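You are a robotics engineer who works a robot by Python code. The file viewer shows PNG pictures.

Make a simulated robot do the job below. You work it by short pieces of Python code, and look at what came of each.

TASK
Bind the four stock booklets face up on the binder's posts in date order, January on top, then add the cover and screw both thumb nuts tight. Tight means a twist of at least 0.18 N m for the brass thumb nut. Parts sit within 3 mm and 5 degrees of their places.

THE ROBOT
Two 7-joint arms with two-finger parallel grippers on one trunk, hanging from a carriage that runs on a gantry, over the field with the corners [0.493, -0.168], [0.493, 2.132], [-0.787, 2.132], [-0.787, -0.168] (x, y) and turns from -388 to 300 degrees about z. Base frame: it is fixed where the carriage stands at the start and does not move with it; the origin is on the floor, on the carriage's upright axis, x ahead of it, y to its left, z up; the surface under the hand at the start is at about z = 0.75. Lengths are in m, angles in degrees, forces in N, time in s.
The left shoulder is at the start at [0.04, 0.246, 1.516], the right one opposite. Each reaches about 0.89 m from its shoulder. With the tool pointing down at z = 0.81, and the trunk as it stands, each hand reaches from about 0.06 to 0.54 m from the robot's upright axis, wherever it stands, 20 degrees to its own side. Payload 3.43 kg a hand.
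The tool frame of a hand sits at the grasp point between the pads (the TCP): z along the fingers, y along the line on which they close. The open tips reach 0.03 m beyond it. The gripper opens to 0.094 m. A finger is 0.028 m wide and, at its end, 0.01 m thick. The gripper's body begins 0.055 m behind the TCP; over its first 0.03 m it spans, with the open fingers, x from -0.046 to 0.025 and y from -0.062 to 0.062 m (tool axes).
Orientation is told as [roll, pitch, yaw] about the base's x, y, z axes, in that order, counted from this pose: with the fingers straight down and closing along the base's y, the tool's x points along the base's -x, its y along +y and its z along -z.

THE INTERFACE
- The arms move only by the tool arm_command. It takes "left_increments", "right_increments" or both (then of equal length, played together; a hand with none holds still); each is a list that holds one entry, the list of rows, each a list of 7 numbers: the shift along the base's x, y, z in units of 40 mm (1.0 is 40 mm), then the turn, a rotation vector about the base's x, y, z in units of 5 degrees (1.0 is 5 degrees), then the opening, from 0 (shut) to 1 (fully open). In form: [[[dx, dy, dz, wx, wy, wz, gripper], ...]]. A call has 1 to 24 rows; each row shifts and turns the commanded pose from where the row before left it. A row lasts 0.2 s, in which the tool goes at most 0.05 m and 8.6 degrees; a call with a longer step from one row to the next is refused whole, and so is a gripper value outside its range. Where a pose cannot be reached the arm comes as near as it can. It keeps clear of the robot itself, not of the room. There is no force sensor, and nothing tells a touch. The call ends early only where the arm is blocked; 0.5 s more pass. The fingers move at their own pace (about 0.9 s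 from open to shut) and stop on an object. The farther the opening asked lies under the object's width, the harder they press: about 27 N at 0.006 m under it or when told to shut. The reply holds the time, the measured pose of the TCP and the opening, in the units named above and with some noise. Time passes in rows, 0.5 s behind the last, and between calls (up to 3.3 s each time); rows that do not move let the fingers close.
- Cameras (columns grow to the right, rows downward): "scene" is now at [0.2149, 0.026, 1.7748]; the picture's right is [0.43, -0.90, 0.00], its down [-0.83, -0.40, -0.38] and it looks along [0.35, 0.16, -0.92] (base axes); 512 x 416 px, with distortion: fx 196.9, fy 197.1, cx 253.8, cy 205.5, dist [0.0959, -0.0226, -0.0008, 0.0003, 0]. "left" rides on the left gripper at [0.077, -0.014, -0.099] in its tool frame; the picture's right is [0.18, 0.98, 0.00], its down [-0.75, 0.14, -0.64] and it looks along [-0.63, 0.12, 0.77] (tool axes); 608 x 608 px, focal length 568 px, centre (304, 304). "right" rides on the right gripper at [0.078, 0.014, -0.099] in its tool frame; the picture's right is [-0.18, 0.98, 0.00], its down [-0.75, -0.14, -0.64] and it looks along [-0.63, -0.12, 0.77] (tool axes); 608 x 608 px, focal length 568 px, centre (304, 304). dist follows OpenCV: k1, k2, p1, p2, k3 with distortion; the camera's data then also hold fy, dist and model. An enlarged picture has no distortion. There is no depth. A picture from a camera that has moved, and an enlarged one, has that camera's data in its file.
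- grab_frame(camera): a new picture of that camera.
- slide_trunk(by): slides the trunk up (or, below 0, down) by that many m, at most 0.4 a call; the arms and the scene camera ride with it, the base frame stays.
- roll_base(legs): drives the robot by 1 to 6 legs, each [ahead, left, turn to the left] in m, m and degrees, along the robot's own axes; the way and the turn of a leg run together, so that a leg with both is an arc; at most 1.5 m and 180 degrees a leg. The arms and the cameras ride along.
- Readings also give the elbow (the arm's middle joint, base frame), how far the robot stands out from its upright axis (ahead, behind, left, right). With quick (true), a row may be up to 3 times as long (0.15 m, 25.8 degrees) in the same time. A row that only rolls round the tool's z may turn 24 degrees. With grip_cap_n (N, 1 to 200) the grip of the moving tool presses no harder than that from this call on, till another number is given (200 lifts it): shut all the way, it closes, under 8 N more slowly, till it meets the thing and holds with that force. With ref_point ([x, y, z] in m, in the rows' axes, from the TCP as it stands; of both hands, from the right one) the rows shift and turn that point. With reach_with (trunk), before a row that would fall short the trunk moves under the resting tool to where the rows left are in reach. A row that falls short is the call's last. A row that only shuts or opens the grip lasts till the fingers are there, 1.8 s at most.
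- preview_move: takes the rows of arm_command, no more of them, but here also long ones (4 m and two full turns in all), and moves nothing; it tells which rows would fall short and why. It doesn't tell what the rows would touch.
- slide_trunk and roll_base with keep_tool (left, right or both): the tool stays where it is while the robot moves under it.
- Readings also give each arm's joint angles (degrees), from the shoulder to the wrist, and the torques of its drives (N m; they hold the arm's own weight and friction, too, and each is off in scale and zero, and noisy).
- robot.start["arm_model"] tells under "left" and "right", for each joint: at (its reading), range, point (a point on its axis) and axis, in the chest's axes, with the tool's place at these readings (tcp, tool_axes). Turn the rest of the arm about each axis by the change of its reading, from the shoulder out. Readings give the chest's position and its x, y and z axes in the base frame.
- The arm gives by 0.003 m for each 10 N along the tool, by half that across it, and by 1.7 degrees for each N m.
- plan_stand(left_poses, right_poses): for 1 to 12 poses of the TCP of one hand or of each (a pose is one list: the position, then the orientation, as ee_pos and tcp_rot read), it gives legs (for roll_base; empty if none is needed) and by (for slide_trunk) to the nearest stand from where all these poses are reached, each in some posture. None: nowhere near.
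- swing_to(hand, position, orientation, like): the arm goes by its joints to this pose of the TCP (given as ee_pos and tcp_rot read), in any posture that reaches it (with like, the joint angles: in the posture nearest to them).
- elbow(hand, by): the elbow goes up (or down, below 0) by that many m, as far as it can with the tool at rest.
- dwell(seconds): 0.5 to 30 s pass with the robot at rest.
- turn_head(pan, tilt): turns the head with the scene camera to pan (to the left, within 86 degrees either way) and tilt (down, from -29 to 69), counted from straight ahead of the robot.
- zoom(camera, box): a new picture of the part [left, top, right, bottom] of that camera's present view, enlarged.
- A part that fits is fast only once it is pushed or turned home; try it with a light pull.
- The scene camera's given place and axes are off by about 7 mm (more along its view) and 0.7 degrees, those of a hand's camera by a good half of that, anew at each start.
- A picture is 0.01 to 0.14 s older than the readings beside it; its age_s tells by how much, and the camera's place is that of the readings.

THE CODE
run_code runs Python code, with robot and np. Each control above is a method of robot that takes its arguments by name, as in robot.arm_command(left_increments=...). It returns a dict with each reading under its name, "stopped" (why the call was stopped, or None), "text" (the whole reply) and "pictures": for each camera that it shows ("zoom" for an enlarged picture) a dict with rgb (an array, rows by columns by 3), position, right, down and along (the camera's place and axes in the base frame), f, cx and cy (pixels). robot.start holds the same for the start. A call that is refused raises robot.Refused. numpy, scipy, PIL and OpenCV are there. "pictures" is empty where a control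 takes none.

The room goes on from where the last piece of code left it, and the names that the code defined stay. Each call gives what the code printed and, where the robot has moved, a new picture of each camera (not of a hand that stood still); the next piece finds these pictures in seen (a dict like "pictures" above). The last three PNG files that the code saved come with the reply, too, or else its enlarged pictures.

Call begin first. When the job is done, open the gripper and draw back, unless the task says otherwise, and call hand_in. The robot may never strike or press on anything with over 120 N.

Request:
begin()

```text
The code runs in /workdir/runs/start0.
time_s: 0.0
left_ee_pos: [0.4584, 0.4762, 1.0715]
left_tcp_rot: [-0.1, -0.1, 0.0]
left_opening: 0.0942
left_joint angles: [13.3, 7.8, 27.1, 89.8, 2.7, -105.2, -30.7]
left_joint torques: [9.26, 8.77, 0.44, 9.44, 0.32, -0.1, -0.05]
left_elbow: [0.1452, 0.3083, 1.1968]
right_ee_pos: [0.5203, -0.4363, 1.0677]
right_tcp_rot: [0.0, 0.0, -0.1]
right_opening: 0.094
right_joint angles: [20.7, 8.1, 19.7, 79.8, 1.1, -102.0, -22.3]
right_joint torques: [14.53, 6.06, -0.04, 7.84, -0.12, -0.22, 0.27]
right_elbow: [0.1862, -0.3057, 1.2164]
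trunk travel left (down, up): [-0.669, 0.112]
robot x, y, heading: [-0.0007, 0.0002, 0.2]
stands out: [0.571, 0.094, 0.539, 0.498]
chest position: [0.0016, 0.0008, 1.5157]
chest axes: [[1.0, 0.0, 0.0], [0.0, 1.0, 0.0], [0.0, 0.0, 1.0]]
head pan, tilt: [25.3, 67.4]
at 0 s; pictures: scene, right, left
```

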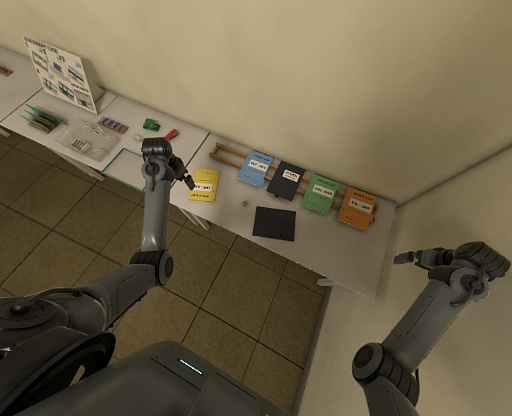

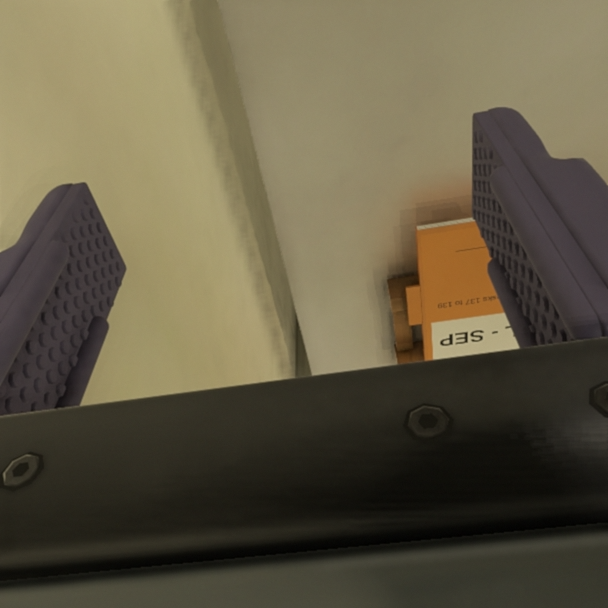

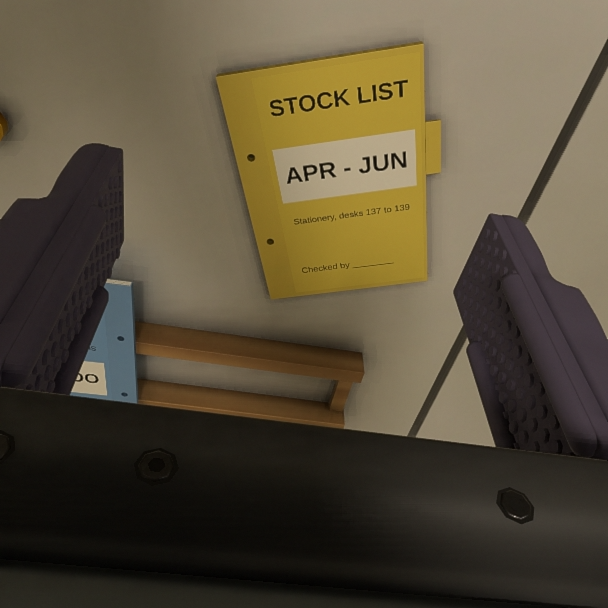

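```python
print(robot.start.keys())
print(robot.start['arm_model'])
for k,v in robot.start['pictures'].items():
    print(k,{a:b for a,b in v.items() if a!='rgb'})
r=robot.zoom(camera='scene',box=[180,130,400,270])
print(r['text'])
print({a:b for a,b in r['pictures']['zoom'].items() if a!='rgb'}, r['pictures']['zoom']['rgb'].shape)
```

```text
dict_keys(['stopped', 'text', 'time_s', 'left_ee_pos', 'left_tcp_rot', 'left_opening', 'left_joint angles', 'left_joint torques', 'left_elbow', 'right_ee_pos', 'right_tcp_rot', 'right_opening', 'right_joint angles', 'right_joint torques', 'right_elbow', 'trunk travel left (down, up)', 'robot x, y, heading', 'stands out', 'chest position', 'chest axes', 'head pan, tilt', 'pictures', 'arm_model'])
{'left': {'at': [13.3, 7.78, 27.08, 89.83, 2.74, -105.19, -30.73], 'range': [[-66.0, 170.0], [-23.0, 147.0], [-147.0, 147.0], [2.0, 144.0], [-84.0, 84.0], [-115.0, 115.0], [-172.0, 172.0]], 'point': [[0.04, 0.1732, 0.0], [0.04, 0.2462, 0.0], [0.0632, 0.2599, -0.098], [0.1439, 0.3061, -0.3184], [0.3923, 0.4381, -0.2744], [0.4572, 0.4767, -0.2539], [0.4572, 0.4767, -0.3089]], 'axis': [[0.0, -1.0, 0.0], [0.9732, 0.0, 0.2301], [-0.228, -0.1353, 0.9642], [0.4708, -0.8821, -0.0125], [-0.2254, -0.134, 0.965], [0.511, -0.8596, 0.0], [-0.0001, -0.0001, 1.0]], 'slides': [False, False, False, False, False, False, False], 'tcp': [0.4572, 0.4767, -0.4439], 'tool_axes': [[-1.0, 0.0, -0.0001], [0.0, 1.0, 0.0001], [0.0001, 0.0001, -1.0]]}, 'right': {'at': [20.74, 8.07, 19.73, 79.78, 1.08, -101.97, -22.31], 'range': [[-66.0, 170.0], [-23.0, 147.0], [-147.0, 147.0], [2.0, 144.0], [-84.0, 84.0], [-115.0, 115.0], [-172.0, 172.0]], 'point': [[0.04, -0.1732, 0.0], [0.04, -0.2462, 0.0], [0.0756, -0.2604, -0.0941], [0.1858, -0.3042, -0.3019], [0.4499, -0.4068, -0.2737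], [0.5207, -0.4358, -0.2575], [0.5207, -0.4358, -0.3125]], 'axis': [[0.0, -1.0, 0.0], [-0.9352, 0.0, -0.3542], [0.3507, -0.1403, -0.9259], [-0.3625, -0.932, 0.004], [0.1919, -0.0788, -0.9782], [-0.3796, -0.9251, 0.0001], [0.0001, -0.0001, -1.0]], 'slides': [False, False, False, False, False, False, False], 'tcp': [0.5207, -0.4358, -0.4475], 'tool_axes': [[-1.0, 0.0, -0.0001], [0.0, 1.0, -0.0001], [0.0001, -0.0001, -1.0]]}}
scene {'position': array([0.2149, 0.026 , 1.7748]), 'right': array([ 0.4279, -0.9038,  0.    ]), 'down': array([-0.8345, -0.3951, -0.384 ]), 'along': array([ 0.3471,  0.1643, -0.9233]), 'f': 196.9, 'cx': 253.8, 'cy': 205.5, 'fy': 197.1, 'dist': array([ 0.0959, -0.0226, -0.0008,  0.0003,  0.    ]), 'model': 'radial', 'age_s': 0.034}
right {'position': array([ 0.4428, -0.421 ,  1.1669]), 'right': array([ 1.838e-01,  9.830e-01, -5.000e-04]), 'down': array([ 0.7531, -0.1405,  0.6428]), 'along': array([ 0.6318, -0.1186, -0.7661]), 'f': 567.8, 'cx': 304.0, 'cy': 304.0, 'age_s': 0.027}
left {'position': array([0.3799, 0.4625, 1.1707]), 'right': array([-1.826e-01,  9.832e-01,  6.000e-04]), 'down': array([0.7546, 0.1397, 0.6411]), 'along': array([ 0.6302,  0.1176, -0.7674]), 'f': 567.8, 'cx': 304.0, 'cy': 304.0, 'age_s': 0.042}
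2.40 times; it has an f, cx and cy of its own
{'position': array([0.2149, 0.026 , 1.7748]), 'right': array([ 0.4279, -0.9038,  0.    ]), 'down': array([-0.8345, -0.3951, -0.384 ]), 'along': array([ 0.3471,  0.1643, -0.9233]), 'f': 473.4, 'cx': 175.1, 'cy': 220.5, 'age_s': 0.034} (416, 512, 3)
at 0 s; pictures: 002_zoom.png
```

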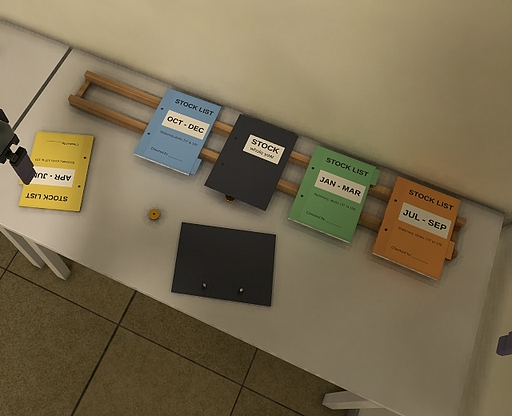

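```python
from PIL import Image
def save(p,name): Image.fromarray(np.asarray(p['rgb'] if isinstance(p,dict) else p)).save(name)
Z={}
for i,box in enumerate([[230,180,315,250],[225,140,315,213],[295,165,385,238]]):
    r=robot.zoom(camera='scene',box=box); Z[i]=r['pictures']['zoom']
    Image.fromarray(Z[i]['rgb']).resize((1024,832),Image.LANCZOS).save(f'z{i}.png')
    print({a:b for a,b in Z[i].items() if a!='rgb'})
```

```text
{'position': array([0.2149, 0.026 , 1.7748]), 'right': array([ 0.4279, -0.9038,  0.    ]), 'down': array([-0.8345, -0.3951, -0.384 ]), 'along': array([ 0.3471,  0.1643, -0.9233]), 'f': 1177.1, 'cx': 145.9, 'cy': 151.7, 'age_s': 0.034}
{'position': array([0.2149, 0.026 , 1.7748]), 'right': array([ 0.4279, -0.9038,  0.    ]), 'down': array([-0.8345, -0.3951, -0.384 ]), 'along': array([ 0.3471,  0.1643, -0.9233]), 'f': 1128.6, 'cx': 164.6, 'cy': 372.0, 'age_s': 0.034}
{'position': array([0.2149, 0.026 , 1.7748]), 'right': array([ 0.4279, -0.9038,  0.    ]), 'down': array([-0.8345, -0.3951, -0.384 ]), 'along': array([ 0.3471,  0.1643, -0.9233]), 'f': 1132.4, 'cx': -225.6, 'cy': 230.5, 'age_s': 0.034}
at 0 s; pictures: z0.png, z1.png, z2.png
```

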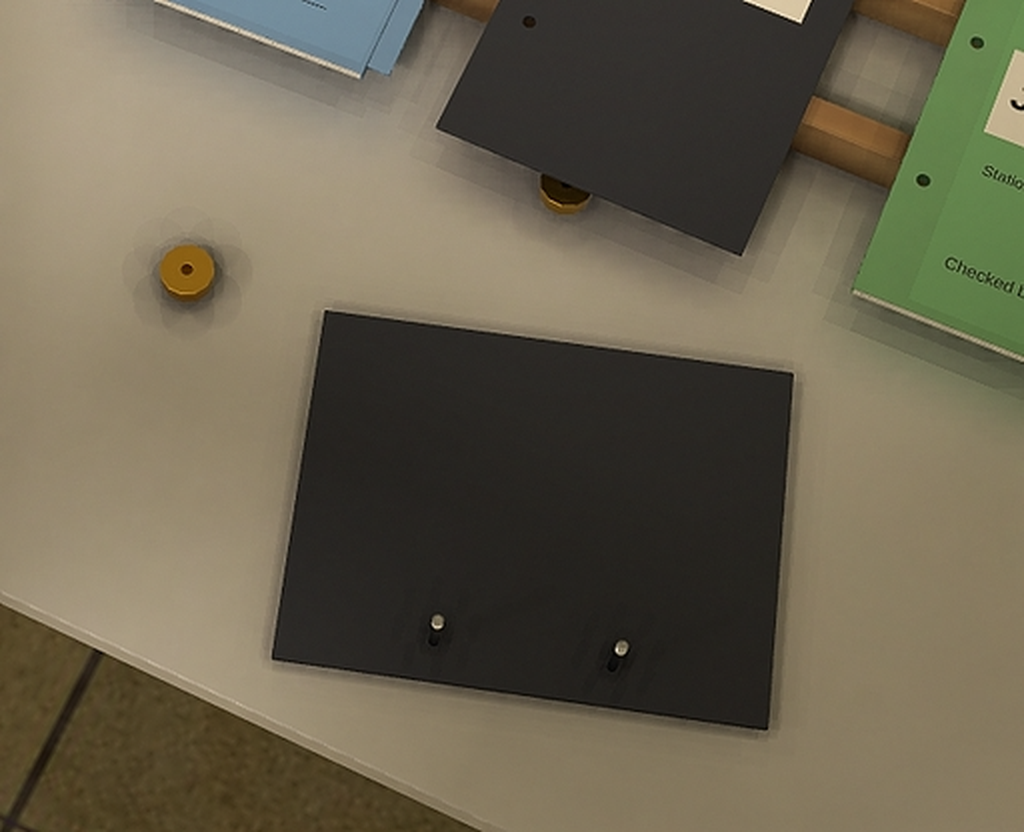

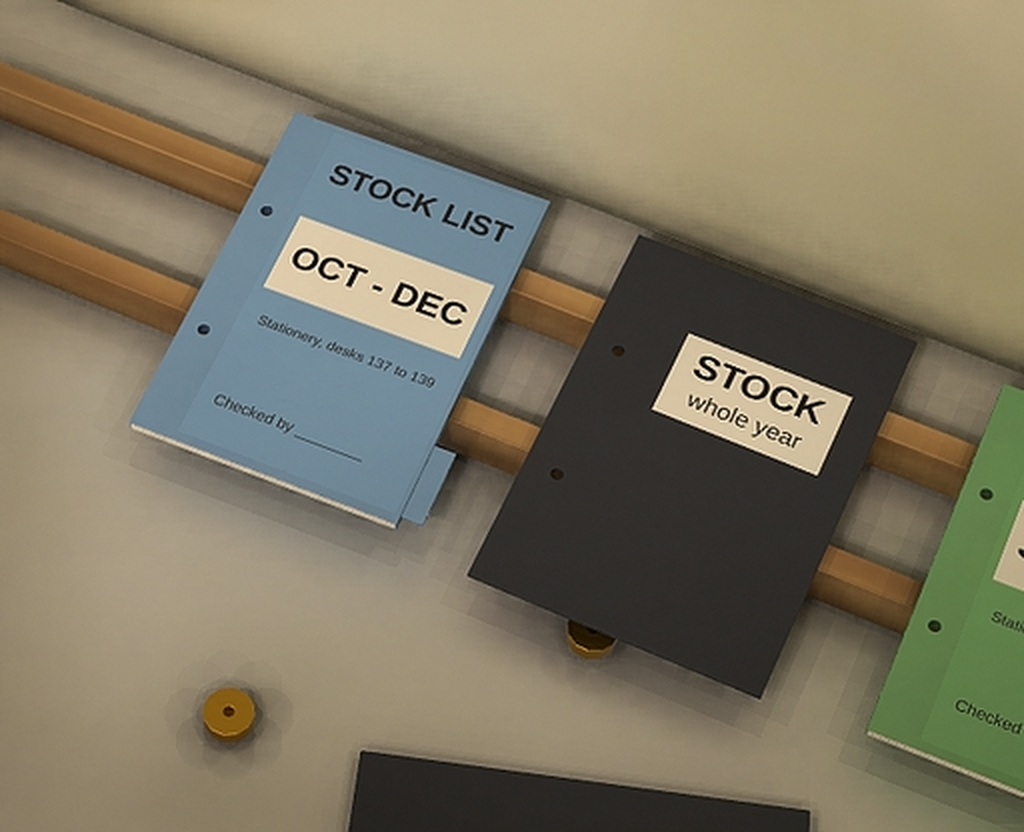

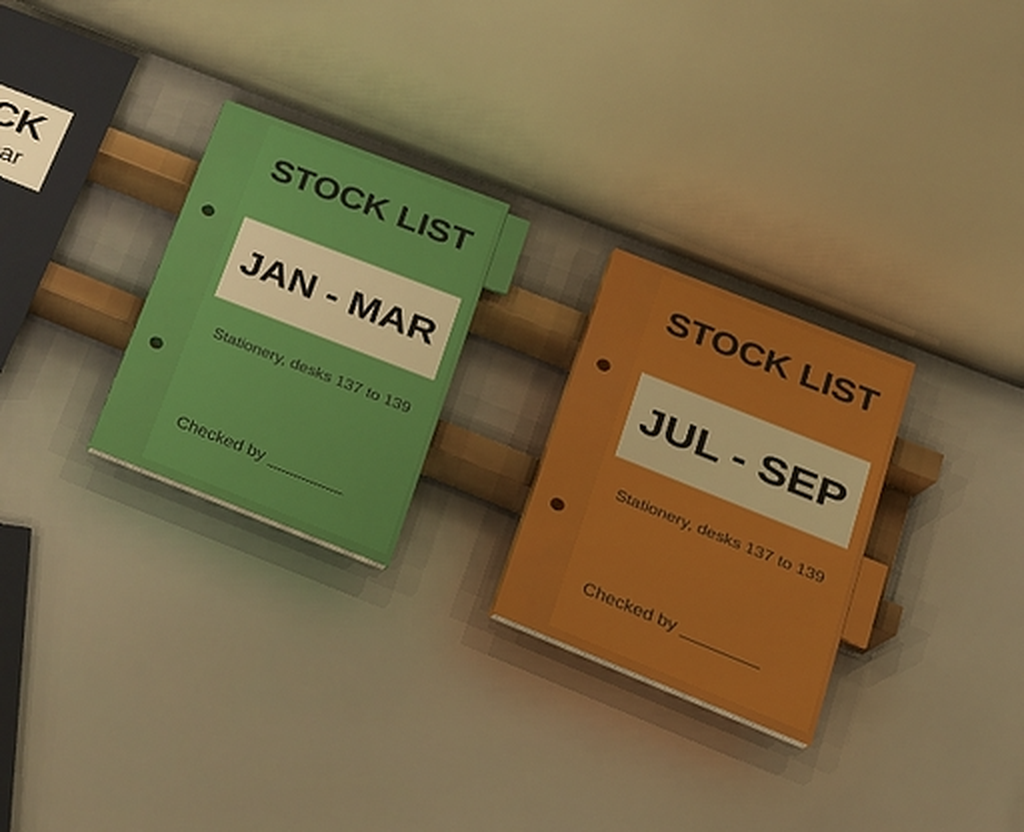

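```python
import cv2
from scipy.spatial.transform import Rotation as Rot
np.set_printoptions(precision=4,suppress=True,linewidth=150)
def ray(p,u,v):
    if 'dist' in p and p['dist'] is not None:
        K=np.array([[p['f'],0,p['cx']],[0,p.get('fy',p['f']),p['cy']],[0,0,1]])
        x,y=cv2.undistortPoints(np.array([[[u,v]]],float),K,np.array(p['dist']))[0,0]
    else:
        x=(u-p['cx'])/p['f']; y=(v-p['cy'])/p['f']
    d=np.array(p['along'])+x*np.array(p['right'])+y*np.array(p['down'])
    return np.array(p['position'],float),d/np.linalg.norm(d)
def onz(p,u,v,z):
    o,d=ray(p,u,v); return o+d*(z-o[2])/d[2]
def proj(p,X):
    X=np.asarray(X,float)-p['position']
    a=X@p['along']; x=X@p['right']/a; y=X@p['down']/a
    if 'dist' in p:
        k1,k2,p1,p2,k3=p['dist']; r2=x*x+y*y; s=1+k1*r2+k2*r2*r2
        x,y=x*s+2*p1*x*y+p2*(r2+2*x*x),y*s+p1*(r2+2*y*y)+2*p2*x*y
    return np.stack([p['cx']+p['f']*x,p['cy']+p.get('fy',p['f'])*y],-1)
def tri(obs):
    A=np.zeros((3,3));b=np.zeros(3)
    for p,u,v in obs:
        o,d=ray(p,u,v);M=np.eye(3)-np.outer(d,d);A+=M;b+=M@o
    X=np.linalg.solve(A,b)
    return X,[np.round(proj(p,X)-[u,v],1) for p,u,v in obs]
print('binder',[onz(Z[0],u/2,v/2,0.753) for u,v in [(325,311),(793,374),(768,729),(273,658)]])
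print('post base',[onz(Z[0],u/2,v/2,0.753) for u,v in [(434,640),(613,666)]])
print('post top',[onz(Z[0],u/2,v/2,0.80) for u,v in [(437,622),(621,648)]])
print('nuts',[onz(Z[0],u/2,v/2,0.765) for u,v in [(187,269),(566,183)]])
for z in [0.78,0.80]:
  print('blue',[onz(Z[1],u/2,v/2,z) for u,v in [(297,113),(550,200),(397,522),(131,424),(266,211),(203,329)]])
  print('cover',[onz(Z[1],u/2,v/2,z) for u,v in [(639,236),(916,342),(761,697),(468,574),(618,351),(557,474)]])
  print('green',[onz(Z[2],u/2,v/2,z) for u,v in [(225,101),(511,204),(386,565),(89,447),(208,210),(156,343)]])
  print('orange',[onz(Z[2],u/2,v/2,z) for u,v in [(614,249),(915,364),(807,742),(492,613),(603,365),(557,504)]])
L0=robot.start['pictures']['left'];S0=robot.start['pictures']['scene']
print('yellow',[onz(L0,u,v,0.758) for u,v in [(216,75),(423,43),(428,280),(271,298),(251,157),(270,241)]])
print('table',[onz(S0,u,v,0.75) for u,v in [(397,204),(375,297),(210,132),(170,205),(300,267)]])
```

```text
binder [array([0.6022, 0.1921, 0.753 ]), array([ 0.6665, -0.0177,  0.753 ]), array([ 0.506 , -0.0666,  0.753 ]), array([0.4419, 0.1426, 0.753 ])]
post base [array([0.4798, 0.0816, 0.753 ]), array([0.5029, 0.0053, 0.753 ])]
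post top [array([0.4753, 0.0811, 0.8   ]), array([0.4983, 0.0062, 0.8   ])]
nuts [array([0.5893, 0.2574, 0.765 ]), array([0.7062, 0.1145, 0.765 ])]
blue [array([0.9151, 0.3767, 0.78  ]), array([0.9215, 0.2309, 0.78  ]), array([0.7115, 0.2237, 0.78  ]), array([0.7047, 0.3691, 0.78  ]), array([0.8507, 0.364 , 0.78  ]), array([0.7709, 0.3614, 0.78  ])]
cover [array([0.9206, 0.1795, 0.78  ]), array([0.9212, 0.0257, 0.78  ]), array([0.7   , 0.0256, 0.78  ]), array([0.7001, 0.18  , 0.78  ]), array([0.8504, 0.1624, 0.78  ]), array([0.7706, 0.1625, 0.78  ])]
green [array([ 0.9158, -0.0233,  0.78  ]), array([ 0.9201, -0.1717,  0.78  ]), array([ 0.7086, -0.1727,  0.78  ]), array([ 0.7057, -0.0267,  0.78  ]), array([ 0.8521, -0.0361,  0.78  ]), array([ 0.7714, -0.0372,  0.78  ])]
orange [array([ 0.9172, -0.2249,  0.78  ]), array([ 0.918 , -0.3733,  0.78  ]), array([ 0.708 , -0.3703,  0.78  ]), array([ 0.7068, -0.2241,  0.78  ]), array([ 0.8528, -0.2368,  0.78  ]), array([ 0.7726, -0.2365,  0.78  ])]
blue [array([0.901 , 0.3696, 0.8   ]), array([0.9073, 0.2268, 0.8   ]), array([0.7015, 0.2198, 0.8   ]), array([0.6949, 0.3622, 0.8   ]), array([0.8379, 0.3572, 0.8   ]), array([0.7598, 0.3546, 0.8   ])]
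cover [array([0.9064, 0.1765, 0.8   ]), array([0.907 , 0.0257, 0.8   ]), array([0.6902, 0.0256, 0.8   ]), array([0.6904, 0.1769, 0.8   ]), array([0.8377, 0.1597, 0.8   ]), array([0.7594, 0.1597, 0.8   ])]
green [array([ 0.9017, -0.0223,  0.8   ]), array([ 0.9059, -0.1677,  0.8   ]), array([ 0.6987, -0.1687,  0.8   ]), array([ 0.6958, -0.0257,  0.8   ]), array([ 0.8393, -0.0348,  0.8   ]), array([ 0.7602, -0.036 ,  0.8   ])]
orange [array([ 0.9031, -0.2199,  0.8   ]), array([ 0.9039, -0.3653,  0.8   ]), array([ 0.6981, -0.3624,  0.8   ]), array([ 0.6969, -0.2191,  0.8   ]), array([ 0.84  , -0.2316,  0.8   ]), array([ 0.7614, -0.2312,  0.8   ])]
yellow [array([0.5224, 0.4258, 0.758 ]), array([0.4751, 0.5633, 0.758 ]), array([0.67  , 0.6321, 0.758 ]), array([0.7172, 0.4939, 0.758 ]), array([0.5797, 0.4579, 0.758 ]), array([0.6542, 0.4838, 0.758 ])]
table [array([ 0.9402, -0.4903,  0.75  ]), array([ 0.4285, -0.4831,  0.75  ]), array([0.9473, 0.6897, 0.75  ]), array([0.4035, 0.6303, 0.75  ]), array([ 0.401 , -0.1379,  0.75  ])]
at 0 s; pictures: none, as the robot has not moved
```

```python
print('right wall floor',[onz(S0,u,v,0.0) for u,v in [(322,300),(296,410)]])
for i,box in enumerate([[120,120,210,200],[380,220,512,330]]):
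    r=robot.zoom(camera='scene',box=box)
    Image.fromarray(r['pictures']['zoom']['rgb']).resize((1024,832),Image.LANCZOS).save(f'z{i}.png')
r=robot.preview_move(left_increments=[[[0,0,0,0,0,0,1]]]);print(r)
```

```text
right wall floor [array([ 0.3791, -0.4959,  0.    ]), array([-0.3009, -0.5212,  0.    ])]
{'stopped': None, 'text': 'every row is in reach', 'every row is in reach': '', 'pictures': {}}
at 0 s; pictures: scene, z0.png, z1.png
```

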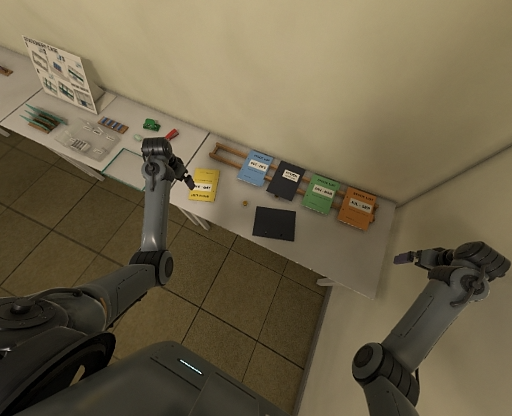

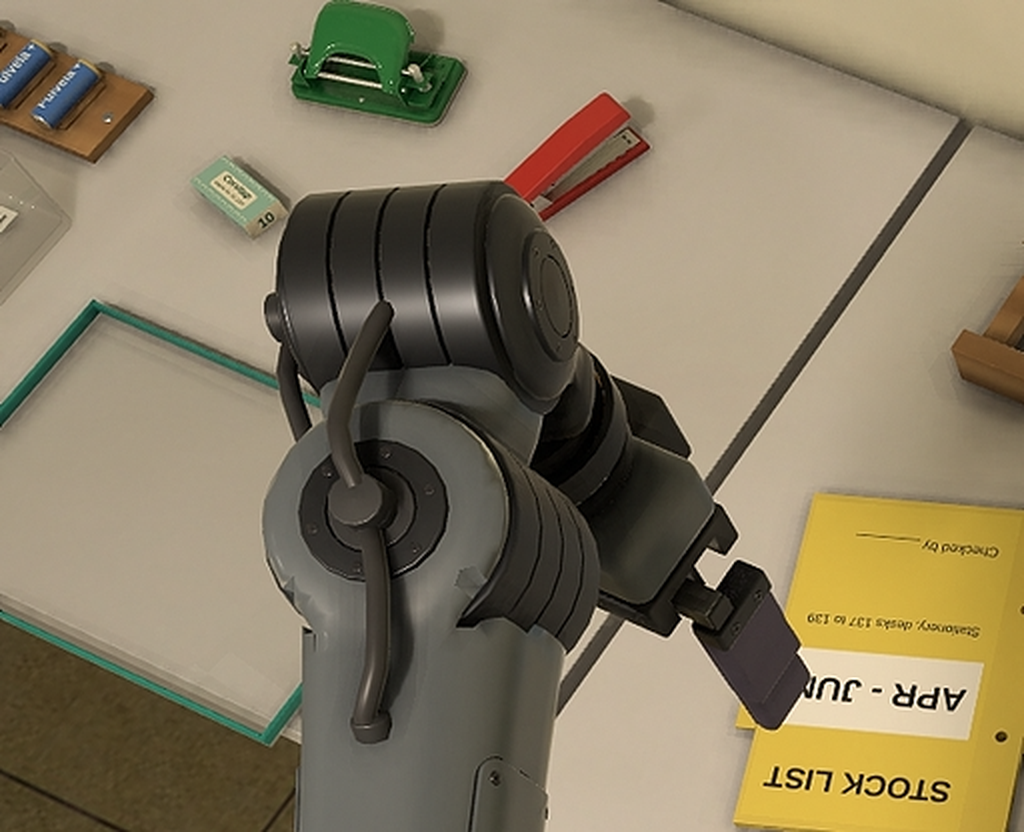

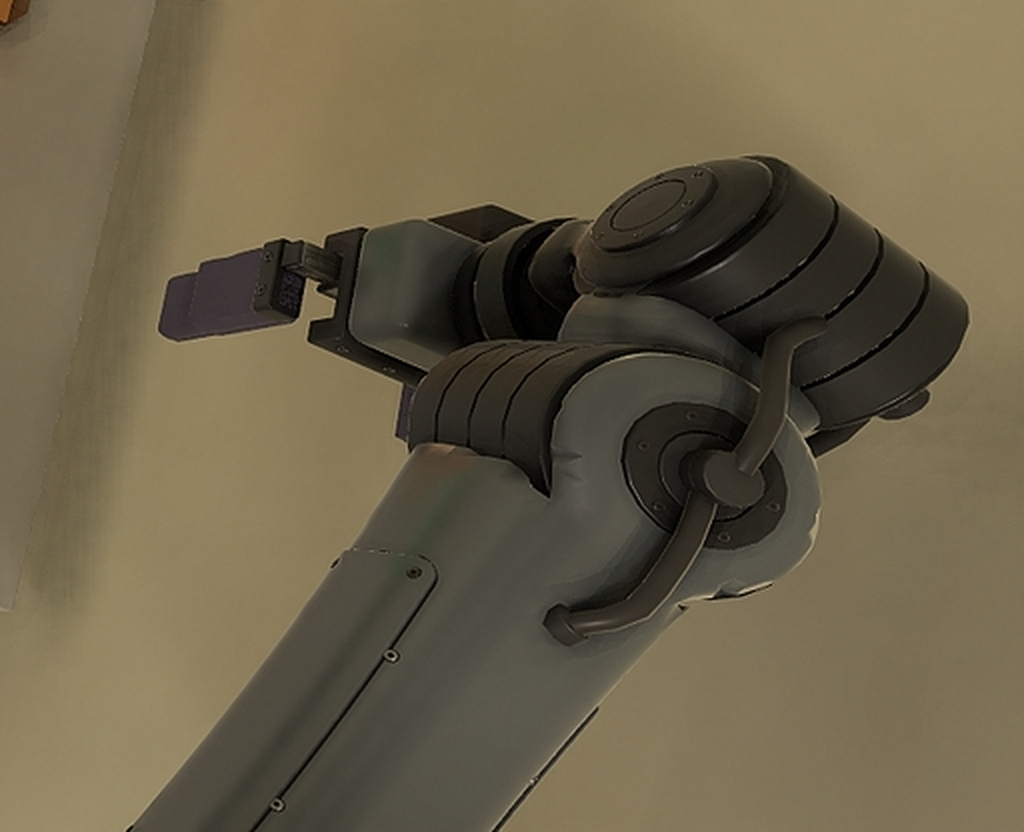

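```python
R0=np.diag([-1.,1,-1])
def rpy2R(a): return Rot.from_euler('xyz',a,degrees=True).as_matrix()@R0
def R2rpy(R): return Rot.from_matrix(R@R0.T).as_euler('xyz',degrees=True)
def rv(v): return Rot.from_rotvec(np.radians(np.asarray(v,float))).as_matrix()
def Rz(a): return rv([0,0,a])
ST=dict(robot.start)
CMD={h:[np.array(ST[h+'_ee_pos'],float),rpy2R(ST[h+'_tcp_rot']),1.0] for h in ('left','right')}
def upd(r):
    for k,v in r.items():
        if k!='pictures': ST[k]=v
    if r.get('stopped'): print('STOPPED:',r['stopped'])
    return r
def meas(h): return np.array(ST[h+'_ee_pos'],float),rpy2R(ST[h+'_tcp_rot'])
def sync(h=None):
    for k in ([h] if h else ['left','right']):
        CMD[k][0],CMD[k][1]=meas(k)
def stat(h):
    p,R=meas(h)
    print(h,'pos',p,'rpy',ST[h+'_tcp_rot'],'open',ST[h+'_opening'],'err mm',np.round((p-CMD[h][0])*1000,1),'deg',np.round(np.degrees(Rot.from_matrix(R@CMD[h][1].T).as_rotvec()),1),'\n   q',ST[h+'_joint angles'],'tq',ST[h+'_joint torques'],'elb',ST[h+'_elbow'])
def mkrows(p0,Ra,p1,Rb,g,step=0.03,astep=7,n=None):
    w=np.degrees(Rot.from_matrix(Rb@Ra.T).as_rotvec()); d=np.asarray(p1,float)-p0
    if n is None: n=max(1,int(np.ceil(max(np.linalg.norm(d)/step,np.linalg.norm(w)/astep)-1e-6)))
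    return [list(map(float,[*(d/n/0.04),*(w/n/5),g]))for _ in range(n)]
def play(h,rows,**kw):
    r=None
    for i in range(0,len(rows),24):
        r=upd(robot.arm_command(**{h+'_increments':[rows[i:i+24]]},**kw))
        if r.get('stopped'):
            print(r['text']); sync(h); return r
    return r
def move(h,p=None,R=None,g=None,d=None,step=0.03,astep=7,quiet=False,**kw):
    p0,Ra,g0=CMD[h]
    p=p0.copy() if p is None else np.asarray(p,float)
    if d is not None: p=p+np.asarray(d,float)
    R=Ra if R is None else R; g=g0 if g is None else g
    rows=mkrows(p0,Ra,p,R,g,step,astep)
    CMD[h]=[p,R,g]
    r=play(h,rows,**kw)
    if not quiet: stat(h)
    return r
def prev(h,wps):
    p0,Ra,g0=CMD[h]; rows=[]
    for p,R in wps:
        rows+=mkrows(p0,Ra,p,R,g0,n=max(1,min(6,24//len(wps)))); p0,Ra=np.asarray(p,float),R
    r=robot.preview_move(**{h+'_increments':[rows]}); print(r['text']); return r
def grip(h,w,**kw):
    return move(h,g=float(np.clip(w/0.094,0,1)),**kw)
def shot(c):
    r=robot.grab_frame(camera=c); return r['pictures'][c]
def zoom(c,box):
    return robot.zoom(camera=c,box=[int(round(b)) for b in box])['pictures']['zoom']
r=move('right',p=[0.42,-0.25,1.07]);print(r['text'])
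prev('left',[([0.42,0.10,0.95],rpy2R([0,0,0]))])
```

```text
right pos [ 0.4868 -0.3732  1.0686] rpy [-0.1, -0.1, -0.1] open 0.094 err mm [  66.8 -123.2   -1.4] deg [-0.1 -0.1 -0. ] 
   q [15.1, 14.5, -5.0, 87.4, 53.3, -109.0, -50.6] tq [13.05, 4.56, 2.89, 6.83, -0.26, -0.29, 0.26] elb [0.1562, -0.3264, 1.2056]
time_s: 2.0
left_ee_pos: [0.4588, 0.476, 1.0716]
left_tcp_rot: [-0.1, -0.1, 0.0]
left_opening: 0.0942
left_joint angles: [13.3, 7.8, 27.1, 89.8, 2.7, -105.2, -30.7]
left_joint torques: [9.02, 8.91, 0.4, 9.31, 0.36, -0.1, -0.03]
left_elbow: [0.1422, 0.3049, 1.199]
right_ee_pos: [0.4868, -0.3732, 1.0686]
right_tcp_rot: [-0.1, -0.1, -0.1]
right_opening: 0.094
right_joint angles: [15.1, 14.5, -5.0, 87.4, 53.3, -109.0, -50.6]
right_joint torques: [13.05, 4.56, 2.89, 6.83, -0.26, -0.29, 0.26]
right_elbow: [0.1562, -0.3264, 1.2056]
right hand out of reach, approached as far as the arm can: row 3 (row 3: the arm would meet the robot's body; short by 0.009 m and 0.0 degrees)
right joints allow a turn about the tool's z of: [0.0, -200.0]
trunk travel left (down, up): [-0.669, 0.112]
robot x, y, heading: [-0.0007, 0.0002, 0.2]
stands out: [0.54, 0.094, 0.539, 0.435]
chest position: [0.0018, 0.0007, 1.5157]
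chest axes: [[1.0, 0.0, 0.0003], [0.0, 1.0, -0.0002], [-0.0003, 0.0002, 1.0]]
head pan, tilt: [25.3, 67.4]
every row is in reach
at 2 s; pictures: scene, right
```

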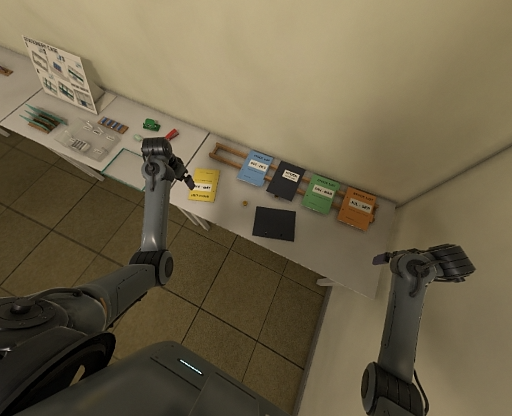

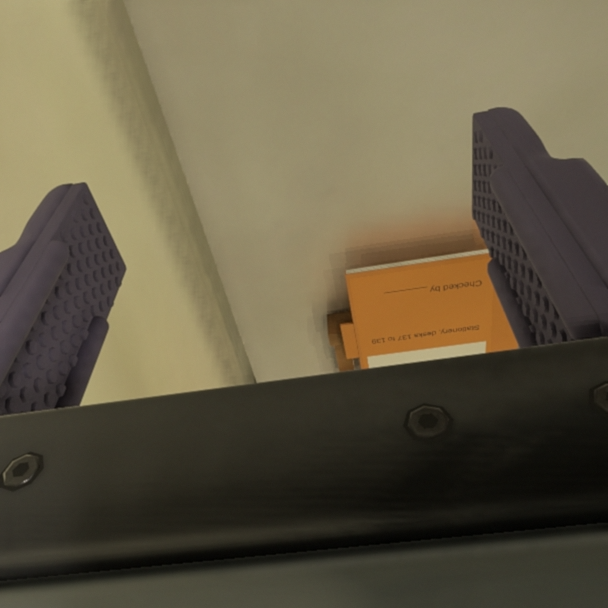

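```python
sync('right')
def play(h,rows,**kw):
    r=None
    for i in range(0,len(rows),24):
        r=upd(robot.arm_command(**{h+'_increments':[rows[i:i+24]]},**kw))
        t=r['text']
        if r.get('stopped') or 'out of reach' in t or 'short' in t or 'blocked' in t:
            print('!!',[l for l in t.split('\n') if not l.startswith(('left_','right_','chest','head','trunk','stands','robot x','time_s'))]); sync(h); r['bad']=True; return r
    return r
AM=robot.start['arm_model']
def fk(h,q,full=False):
    m=AM[h];R=np.eye(3);t=np.zeros(3);pts=[];axs=[]
    for i in range(7):
        a=np.array(m['axis'][i]);p=np.array(m['point'][i])
        pts.append(R@p+t);axs.append(R@a)
        Ri=Rot.from_rotvec(a/np.linalg.norm(a)*np.radians(q[i]-m['at'][i])).as_matrix()
        t=R@(p-Ri@p)+t;R=R@Ri
    P=R@np.array(m['tcp'])+t;T=R@np.array(m['tool_axes']).T
    return (P,T,np.array(pts),np.array(axs)) if full else (P,T)
def chest(): return np.array(ST['chest position']),np.array(ST['chest axes']).T
c,C=chest();P,T=fk('right',ST['right_joint angles']);print(c+C@P,R2rpy(C@T))
r=move('left',p=[0.43,0.10,0.95]);PA=r['pictures']['left']
```

```text
[ 0.4882 -0.3725  1.0683] [-0.1584 -0.107   0.0108]
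left pos [0.4294 0.0993 0.9504] rpy [0.0, -0.1, 0.0] open 0.0942 err mm [-0.6 -0.7  0.4] deg [0.1 0.  0. ] 
   q [4.1, -2.0, -23.1, 84.0, 14.5, -88.6, 8.7] tq [7.38, -5.5, 0.35, 9.72, 0.29, -0.04, -0.1] elb [0.0931, 0.2203, 1.1789]
Traceback (most recent call last):
  File "code6", line 22, in <module>
    r=move('left',p=[0.43,0.10,0.95]);PA=r['pictures']['left']
                                         ~~~~~~~~~~~~~^^^^^^^^
KeyError: 'left'
at 5 s; pictures: scene, left
```

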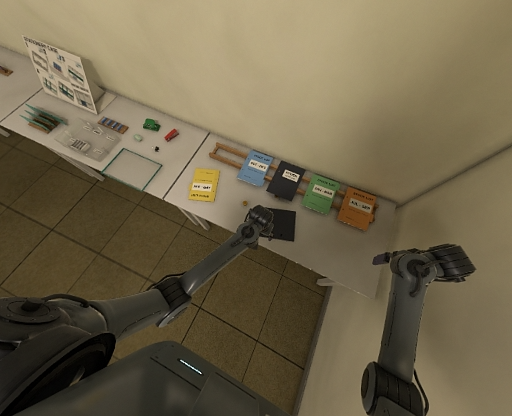

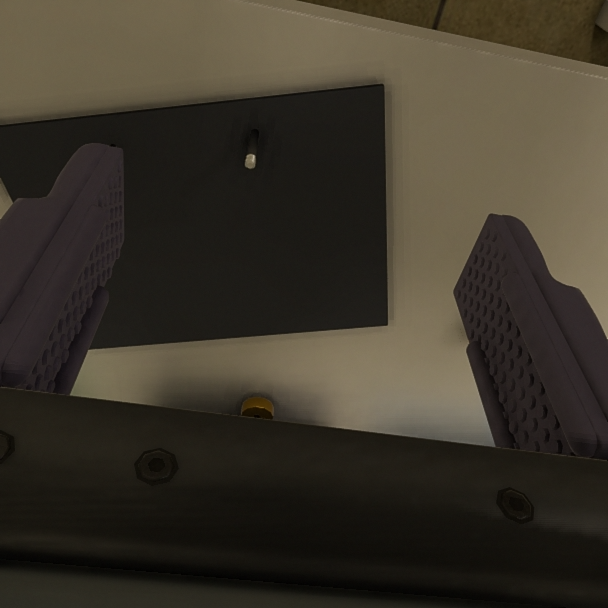

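```python
PA=shot('left')
r=move('left',p=[0.43,0.04,0.95]);PA2=shot('left');save(PA2,'a.png')
prev('left',[([0.35,0.06,0.90],rpy2R([0,-35,0])),([0.35,0.06,0.83],rpy2R([0,-35,0]))])
r=move('left',p=[0.35,0.06,0.90],R=rpy2R([0,-35,0]))
r=move('left',p=[0.35,0.06,0.84]);PB=shot('left')
```

```text
left pos [0.4292 0.0394 0.9486] rpy [0.0, -0.1, 0.0] open 0.0942 err mm [-0.8 -0.6 -1.4] deg [0.1 0.  0. ] 
   q [7.7, -5.2, -29.9, 78.2, 16.9, -87.4, 13.5] tq [7.88, -7.84, 0.25, 9.74, 0.24, -0.08, -0.08] elb [0.1125, 0.2016, 1.1855]
every row is in reach
left pos [0.3502 0.0603 0.9008] rpy [0.0, -35.1, 0.2] open 0.0942 err mm [0.2 0.3 0.8] deg [ 0.  -0.1  0.2] 
   q [-7.8, 12.0, -53.7, 88.3, 40.1, -44.6, 18.9] tq [2.59, -3.22, 0.92, 9.07, 0.59, 0.31, -0.07] elb [0.0137, 0.2908, 1.1795]
left pos [0.3496 0.0584 0.8382] rpy [0.1, -34.9, 0.1] open 0.0942 err mm [-0.4 -1.6 -1.8] deg [0.1 0.1 0.2] 
   q [-6.0, 7.6, -51.7, 73.4, 33.8, -35.5, 25.4] tq [3.16, -4.16, 0.62, 8.61, 0.75, 0.31, -0.13] elb [0.0235, 0.2661, 1.1784]
at 8 s; pictures: scene, left, a.png
```

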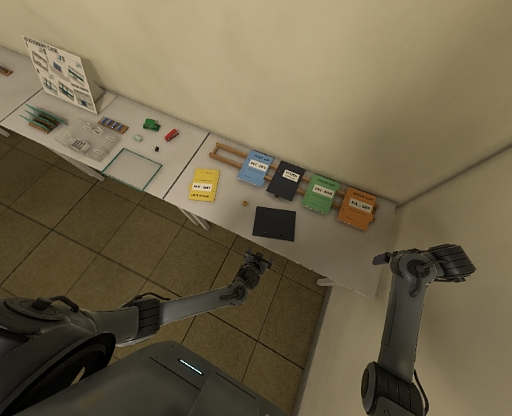

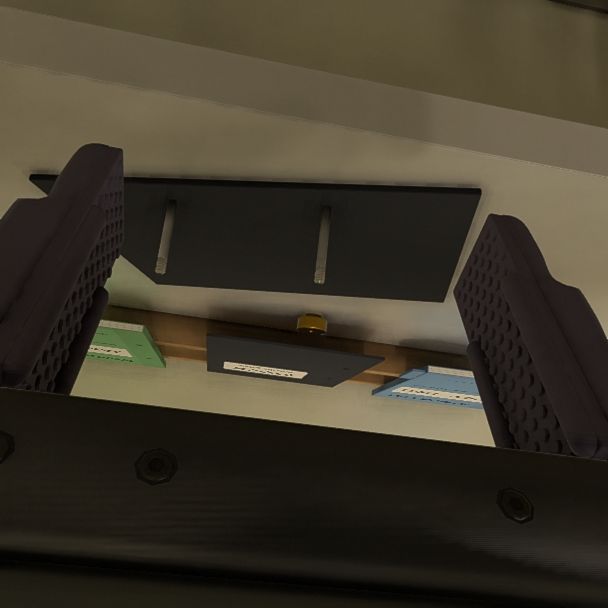

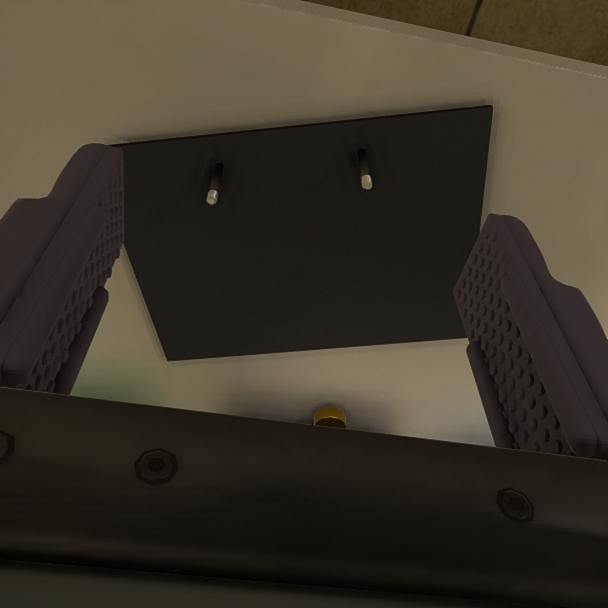

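```python
def bright(im,gam=0.6):
    return (255*(np.asarray(im)/255.)**gam).astype(np.uint8)
ZB1=zoom('left',[140,150,360,370]);save(bright(ZB1['rgb']),'a.png')
ZB2=zoom('left',[280,280,480,480]);save(bright(ZB2['rgb']),'b.png')
ZB3=zoom('left',[270,195,372,297]);save(bright(ZB3['rgb']),'c.png')
print(ZB1['rgb'].shape)
```

```text
(608, 608, 3)
at 8 s; pictures: a.png, b.png, c.png
```

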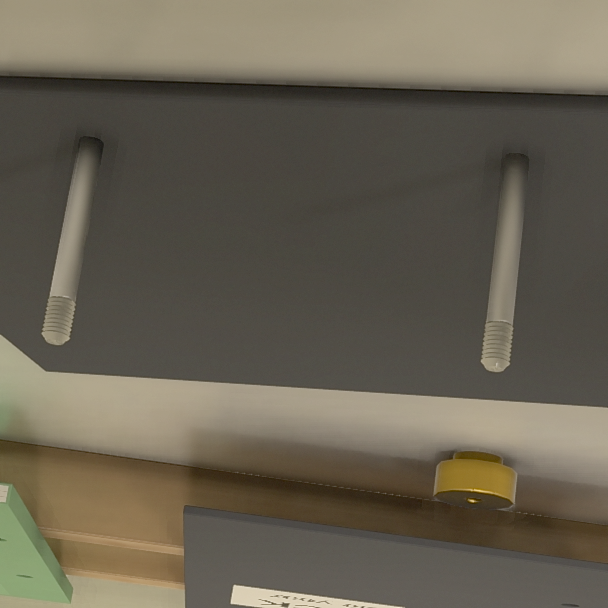

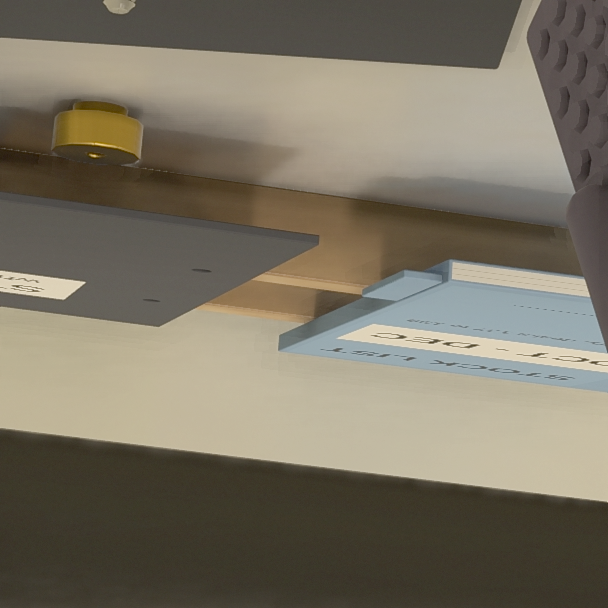

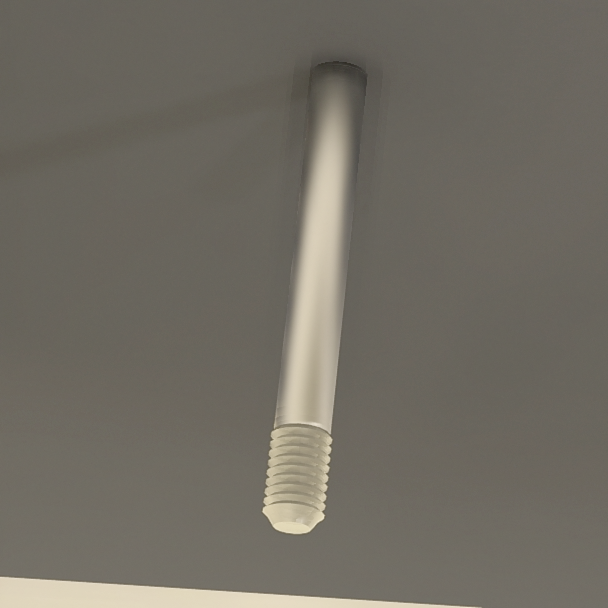

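```python
print('postL top',tri([(PA,250.3,163.5),(PA2,366.5,184.5),(ZB1,495,368)]))
print('postR top',tri([(PA2,211.5,200),(ZB1,55,342)]))
print('postL base',tri([(PA,254,134),(PA2,362,153),(ZB1,516,158)]))
print('postR base',tri([(PA2,219,167),(ZB1,91,142)]))
print('binder corner near-left',tri([(PA,384,85.5),(PA2,493,107),(PB,481,193)]))
print('binder corner far-left',tri([(PA,387.5,325),(PB,443.5,302)]))
print('binder corner far-right',tri([(PA2,167.5,360.5),(ZB1,47,371)]))
print('cover near-left corner',tri([(Z[1],468/2,574/2),(ZB2,319,244)]))
print('cover near-right corner',tri([(Z[1],761/2,697/2),(ZB1,184,517)]))
print('blue near-right top corner',tri([(Z[1],397/2,522/2),(ZB2,449,282)]))
print('blue near-right bottom',onz(ZB2,449,260,0.772))
for u,v in [(449,282),(449,260),(319,244),(319,235)]:
    o,d=ray(ZB2,u,v);print(u,v,o+d*(0.705-o[0])/d[0])
for u,v in [(400,207),(300,190)]:
    print('rail base',onz(ZB2,u,v,0.75))
print('nut',tri([(Z[0],566/2,183/2),(ZB2,97,154)]))
for u,v in [(97,154),(52,152),(143,160),(55,118),(141,127),(72,105),(127,110)]:
    o,d=ray(ZB2,u,v);print(u,v,o+d*(0.706-o[0])/d[0])
```

```text
postL top (array([0.4818, 0.0822, 0.7933]), [array([0.2, 0.2]), array([ 0.3, -0.3]), array([-1.4, -0.2])])
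postR top (array([0.5047, 0.0067, 0.7933]), [array([-0.8, -0.3]), array([2.1, 0.4])])
postL base (array([0.4837, 0.0825, 0.7534]), [array([ 1.8, -0.2]), array([-1.8, -0.3]), array([-0.4,  1.5])])
postR base (array([0.5067, 0.0062, 0.7531]), [array([-0.6, -0.2]), array([1.6, 0.4])])
binder corner near-left (array([0.4462, 0.1449, 0.7521]), [array([0.9, 0.4]), array([-0.3, -0.7]), array([-0.8,  0.1])])
binder corner far-left (array([0.6059, 0.1926, 0.7534]), [array([ 0.6, -0.1]), array([-0.6, -0. ])])
binder corner far-right (array([ 0.6683, -0.0169,  0.7536]), [array([-0.2, -0.1]), array([0.3, 0.1])])
cover near-left corner (array([0.6985, 0.1793, 0.7834]), [array([0.2, 0. ]), array([0.6, 0.1])])
cover near-right corner (array([0.6979, 0.0258, 0.7843]), [array([-0.2, -0.1]), array([-0.8, -0.1])])
blue near-right top corner (array([0.7078, 0.2218, 0.7876]), [array([0.5, 0. ]), array([1.3, 0.1])])
blue near-right bottom [0.7547 0.2384 0.772 ]
449 282 [0.705  0.2203 0.7881]
449 260 [0.705  0.22   0.7817]
319 244 [0.705  0.181  0.7822]
319 235 [0.705  0.1808 0.7796]
rail base [0.7858 0.2316 0.75  ]
rail base [0.781 0.195 0.75 ]
nut (array([0.7064, 0.1144, 0.7646]), [array([0.2, 0. ]), array([0.3, 0.1])])
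97 154 [0.706  0.1142 0.7647]
52 152 [0.706  0.1013 0.7659]
143 160 [0.706  0.1277 0.7646]
55 118 [0.706  0.101  0.7559]
141 127 [0.706  0.1262 0.755 ]
72 105 [0.706  0.1055 0.7514]
127 110 [0.706  0.1216 0.7506]
at 8 s; pictures: none, as the robot has not moved
```

```python
r=move('left',p=[0.38,0.10,1.0])
prev('left',[([0.62,0.20,1.25],rpy2R([0,-90,0]))])
r=move('left',p=[0.62,0.20,1.25],R=rpy2R([0,-90,0]),g=0.25)
r=upd(robot.dwell(seconds=0.5))
s=shot('scene');c=proj(s,meas('left')[0]-[0.12,0,0]);print(c)
G1=zoom('scene',[c[0]-80,c[1]-70,c[0]+80,c[1]+70]);G1p=meas('left')
def overlay_tool(p,pose,name,sc=2,plane='yz',off=0):
    im=np.ascontiguousarray(cv2.resize(bright(p['rgb']),None,fx=sc,fy=sc,interpolation=cv2.INTER_CUBIC))
    P,R=pose
    for z in np.arange(0.03,-0.32,-0.02):
        for y in np.arange(-0.08,0.081,0.02):
            v=[off,y,z] if plane=='yz' else [y,off,z]
            u=(proj(p,P+R@v)+0.5)*sc-0.5
            cv2.circle(im,(int(u[0]),int(u[1])),2,(255,0,0) if abs(y)>1e-6 else (0,255,0),-1)
    Image.fromarray(im).save(name)
overlay_tool(G1,G1p,'a.png')
```

```text
left pos [0.3774 0.1003 1.001 ] rpy [0.0, -34.7, 0.1] open 0.0942 err mm [-2.6  0.3  1. ] deg [-0.   0.3  0.1] 
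   q [-6.3, 19.8, -51.9, 108.4, 45.7, -59.9, 10.1] tq [4.24, -0.56, 1.64, 9.18, 0.55, 0.42, -0.09] elb [0.0226, 0.3371, 1.1883]
every row is in reach
left pos [0.6197 0.2016 1.2502] rpy [-1.5, -89.7, 1.6] open 0.0235 err mm [-0.3  1.6  0.2] deg [-0.   0.3  0.1] 
   q [14.2, 28.8, -40.6, 103.9, 36.2, -24.1, 21.2] tq [9.26, 4.46, 6.29, 8.86, 1.07, 0.7, -0.03] elb [0.1388, 0.3885, 1.2244]
[241.8935 171.2562]
at 13 s; pictures: scene, left, a.png
```

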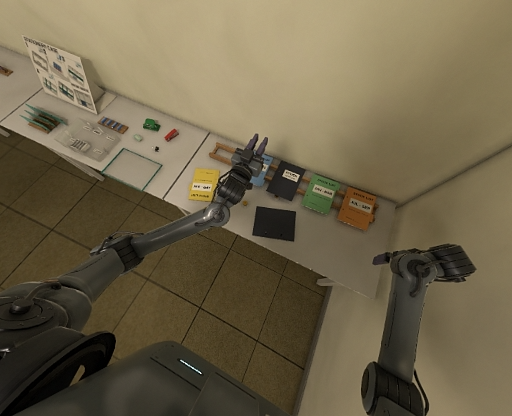

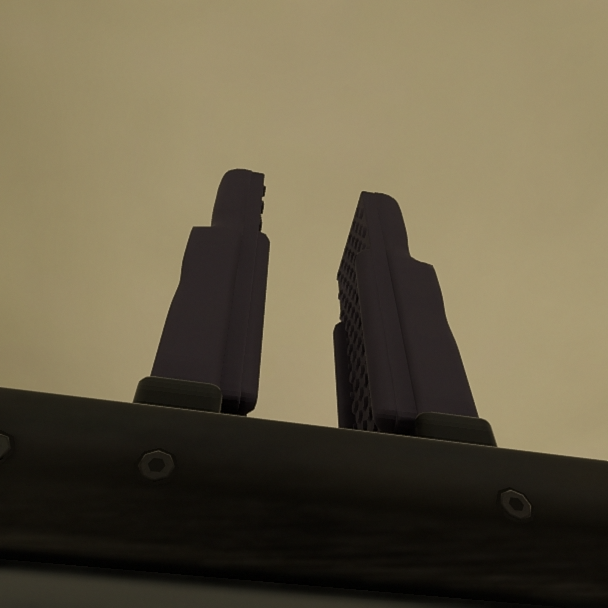

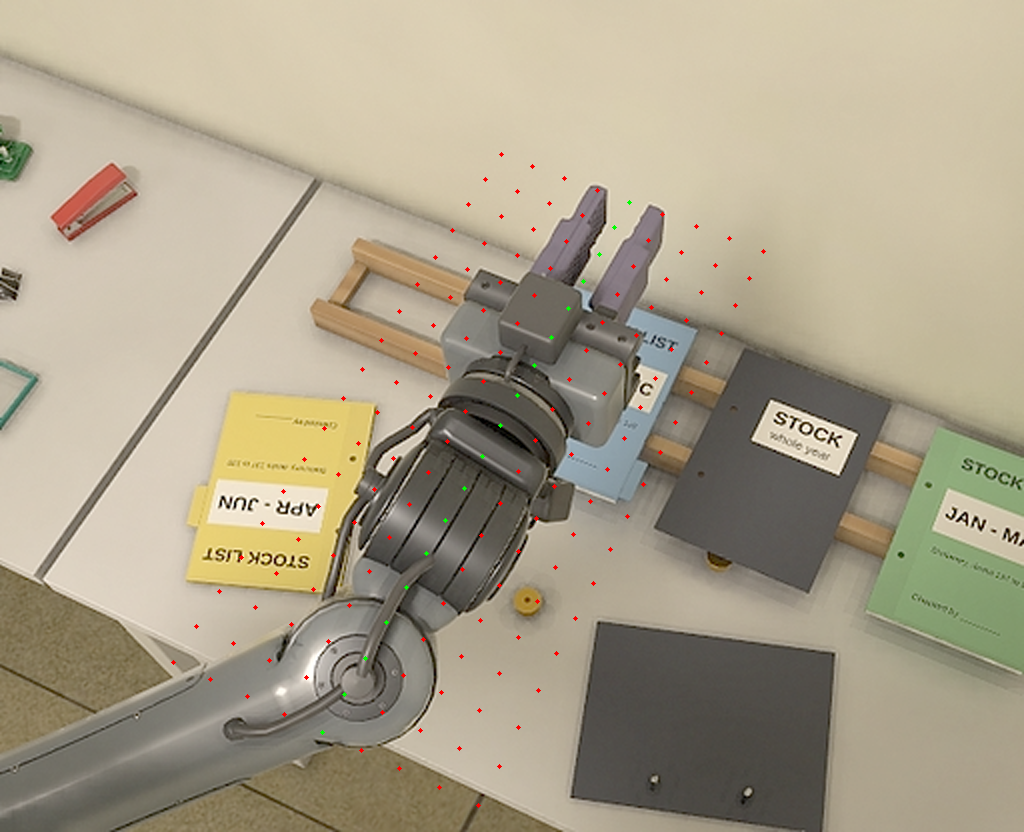

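```python
Rg=Rz(-50)@rpy2R([0,-112,0])
prev('left',[([0.46,0.05,1.44],Rg)])
r=move('left',p=[0.46,0.05,1.44],R=Rg,g=0.25)
s=shot('scene');c=proj(s,meas('left')[0]-0.07*meas('left')[1][:,2]);print(c)
G2=zoom('scene',[c[0]-85,c[1]-70,c[0]+85,c[1]+70]);G2p=meas('left')
overlay_tool(G2,G2p,'a.png')
P,R=G2p;print(R.T@(G2['position']-P))
```

```text
every row is in reach
left pos [0.4598 0.0517 1.4407] rpy [-179.9, -68.4, 129.7] open 0.0235 err mm [-0.2  1.7  0.7] deg [ 0.3  0.3 -0.2] 
   q [18.7, 45.3, -43.1, 131.5, 10.6, -2.6, 44.3] tq [8.16, 4.95, 6.9, 7.54, 1.74, 0.41, -0.11] elb [0.1459, 0.4736, 1.2799]
[262.6126 176.1992]
[-0.3603 -0.2048 -0.0046]
at 16 s; pictures: scene, left, a.png
```

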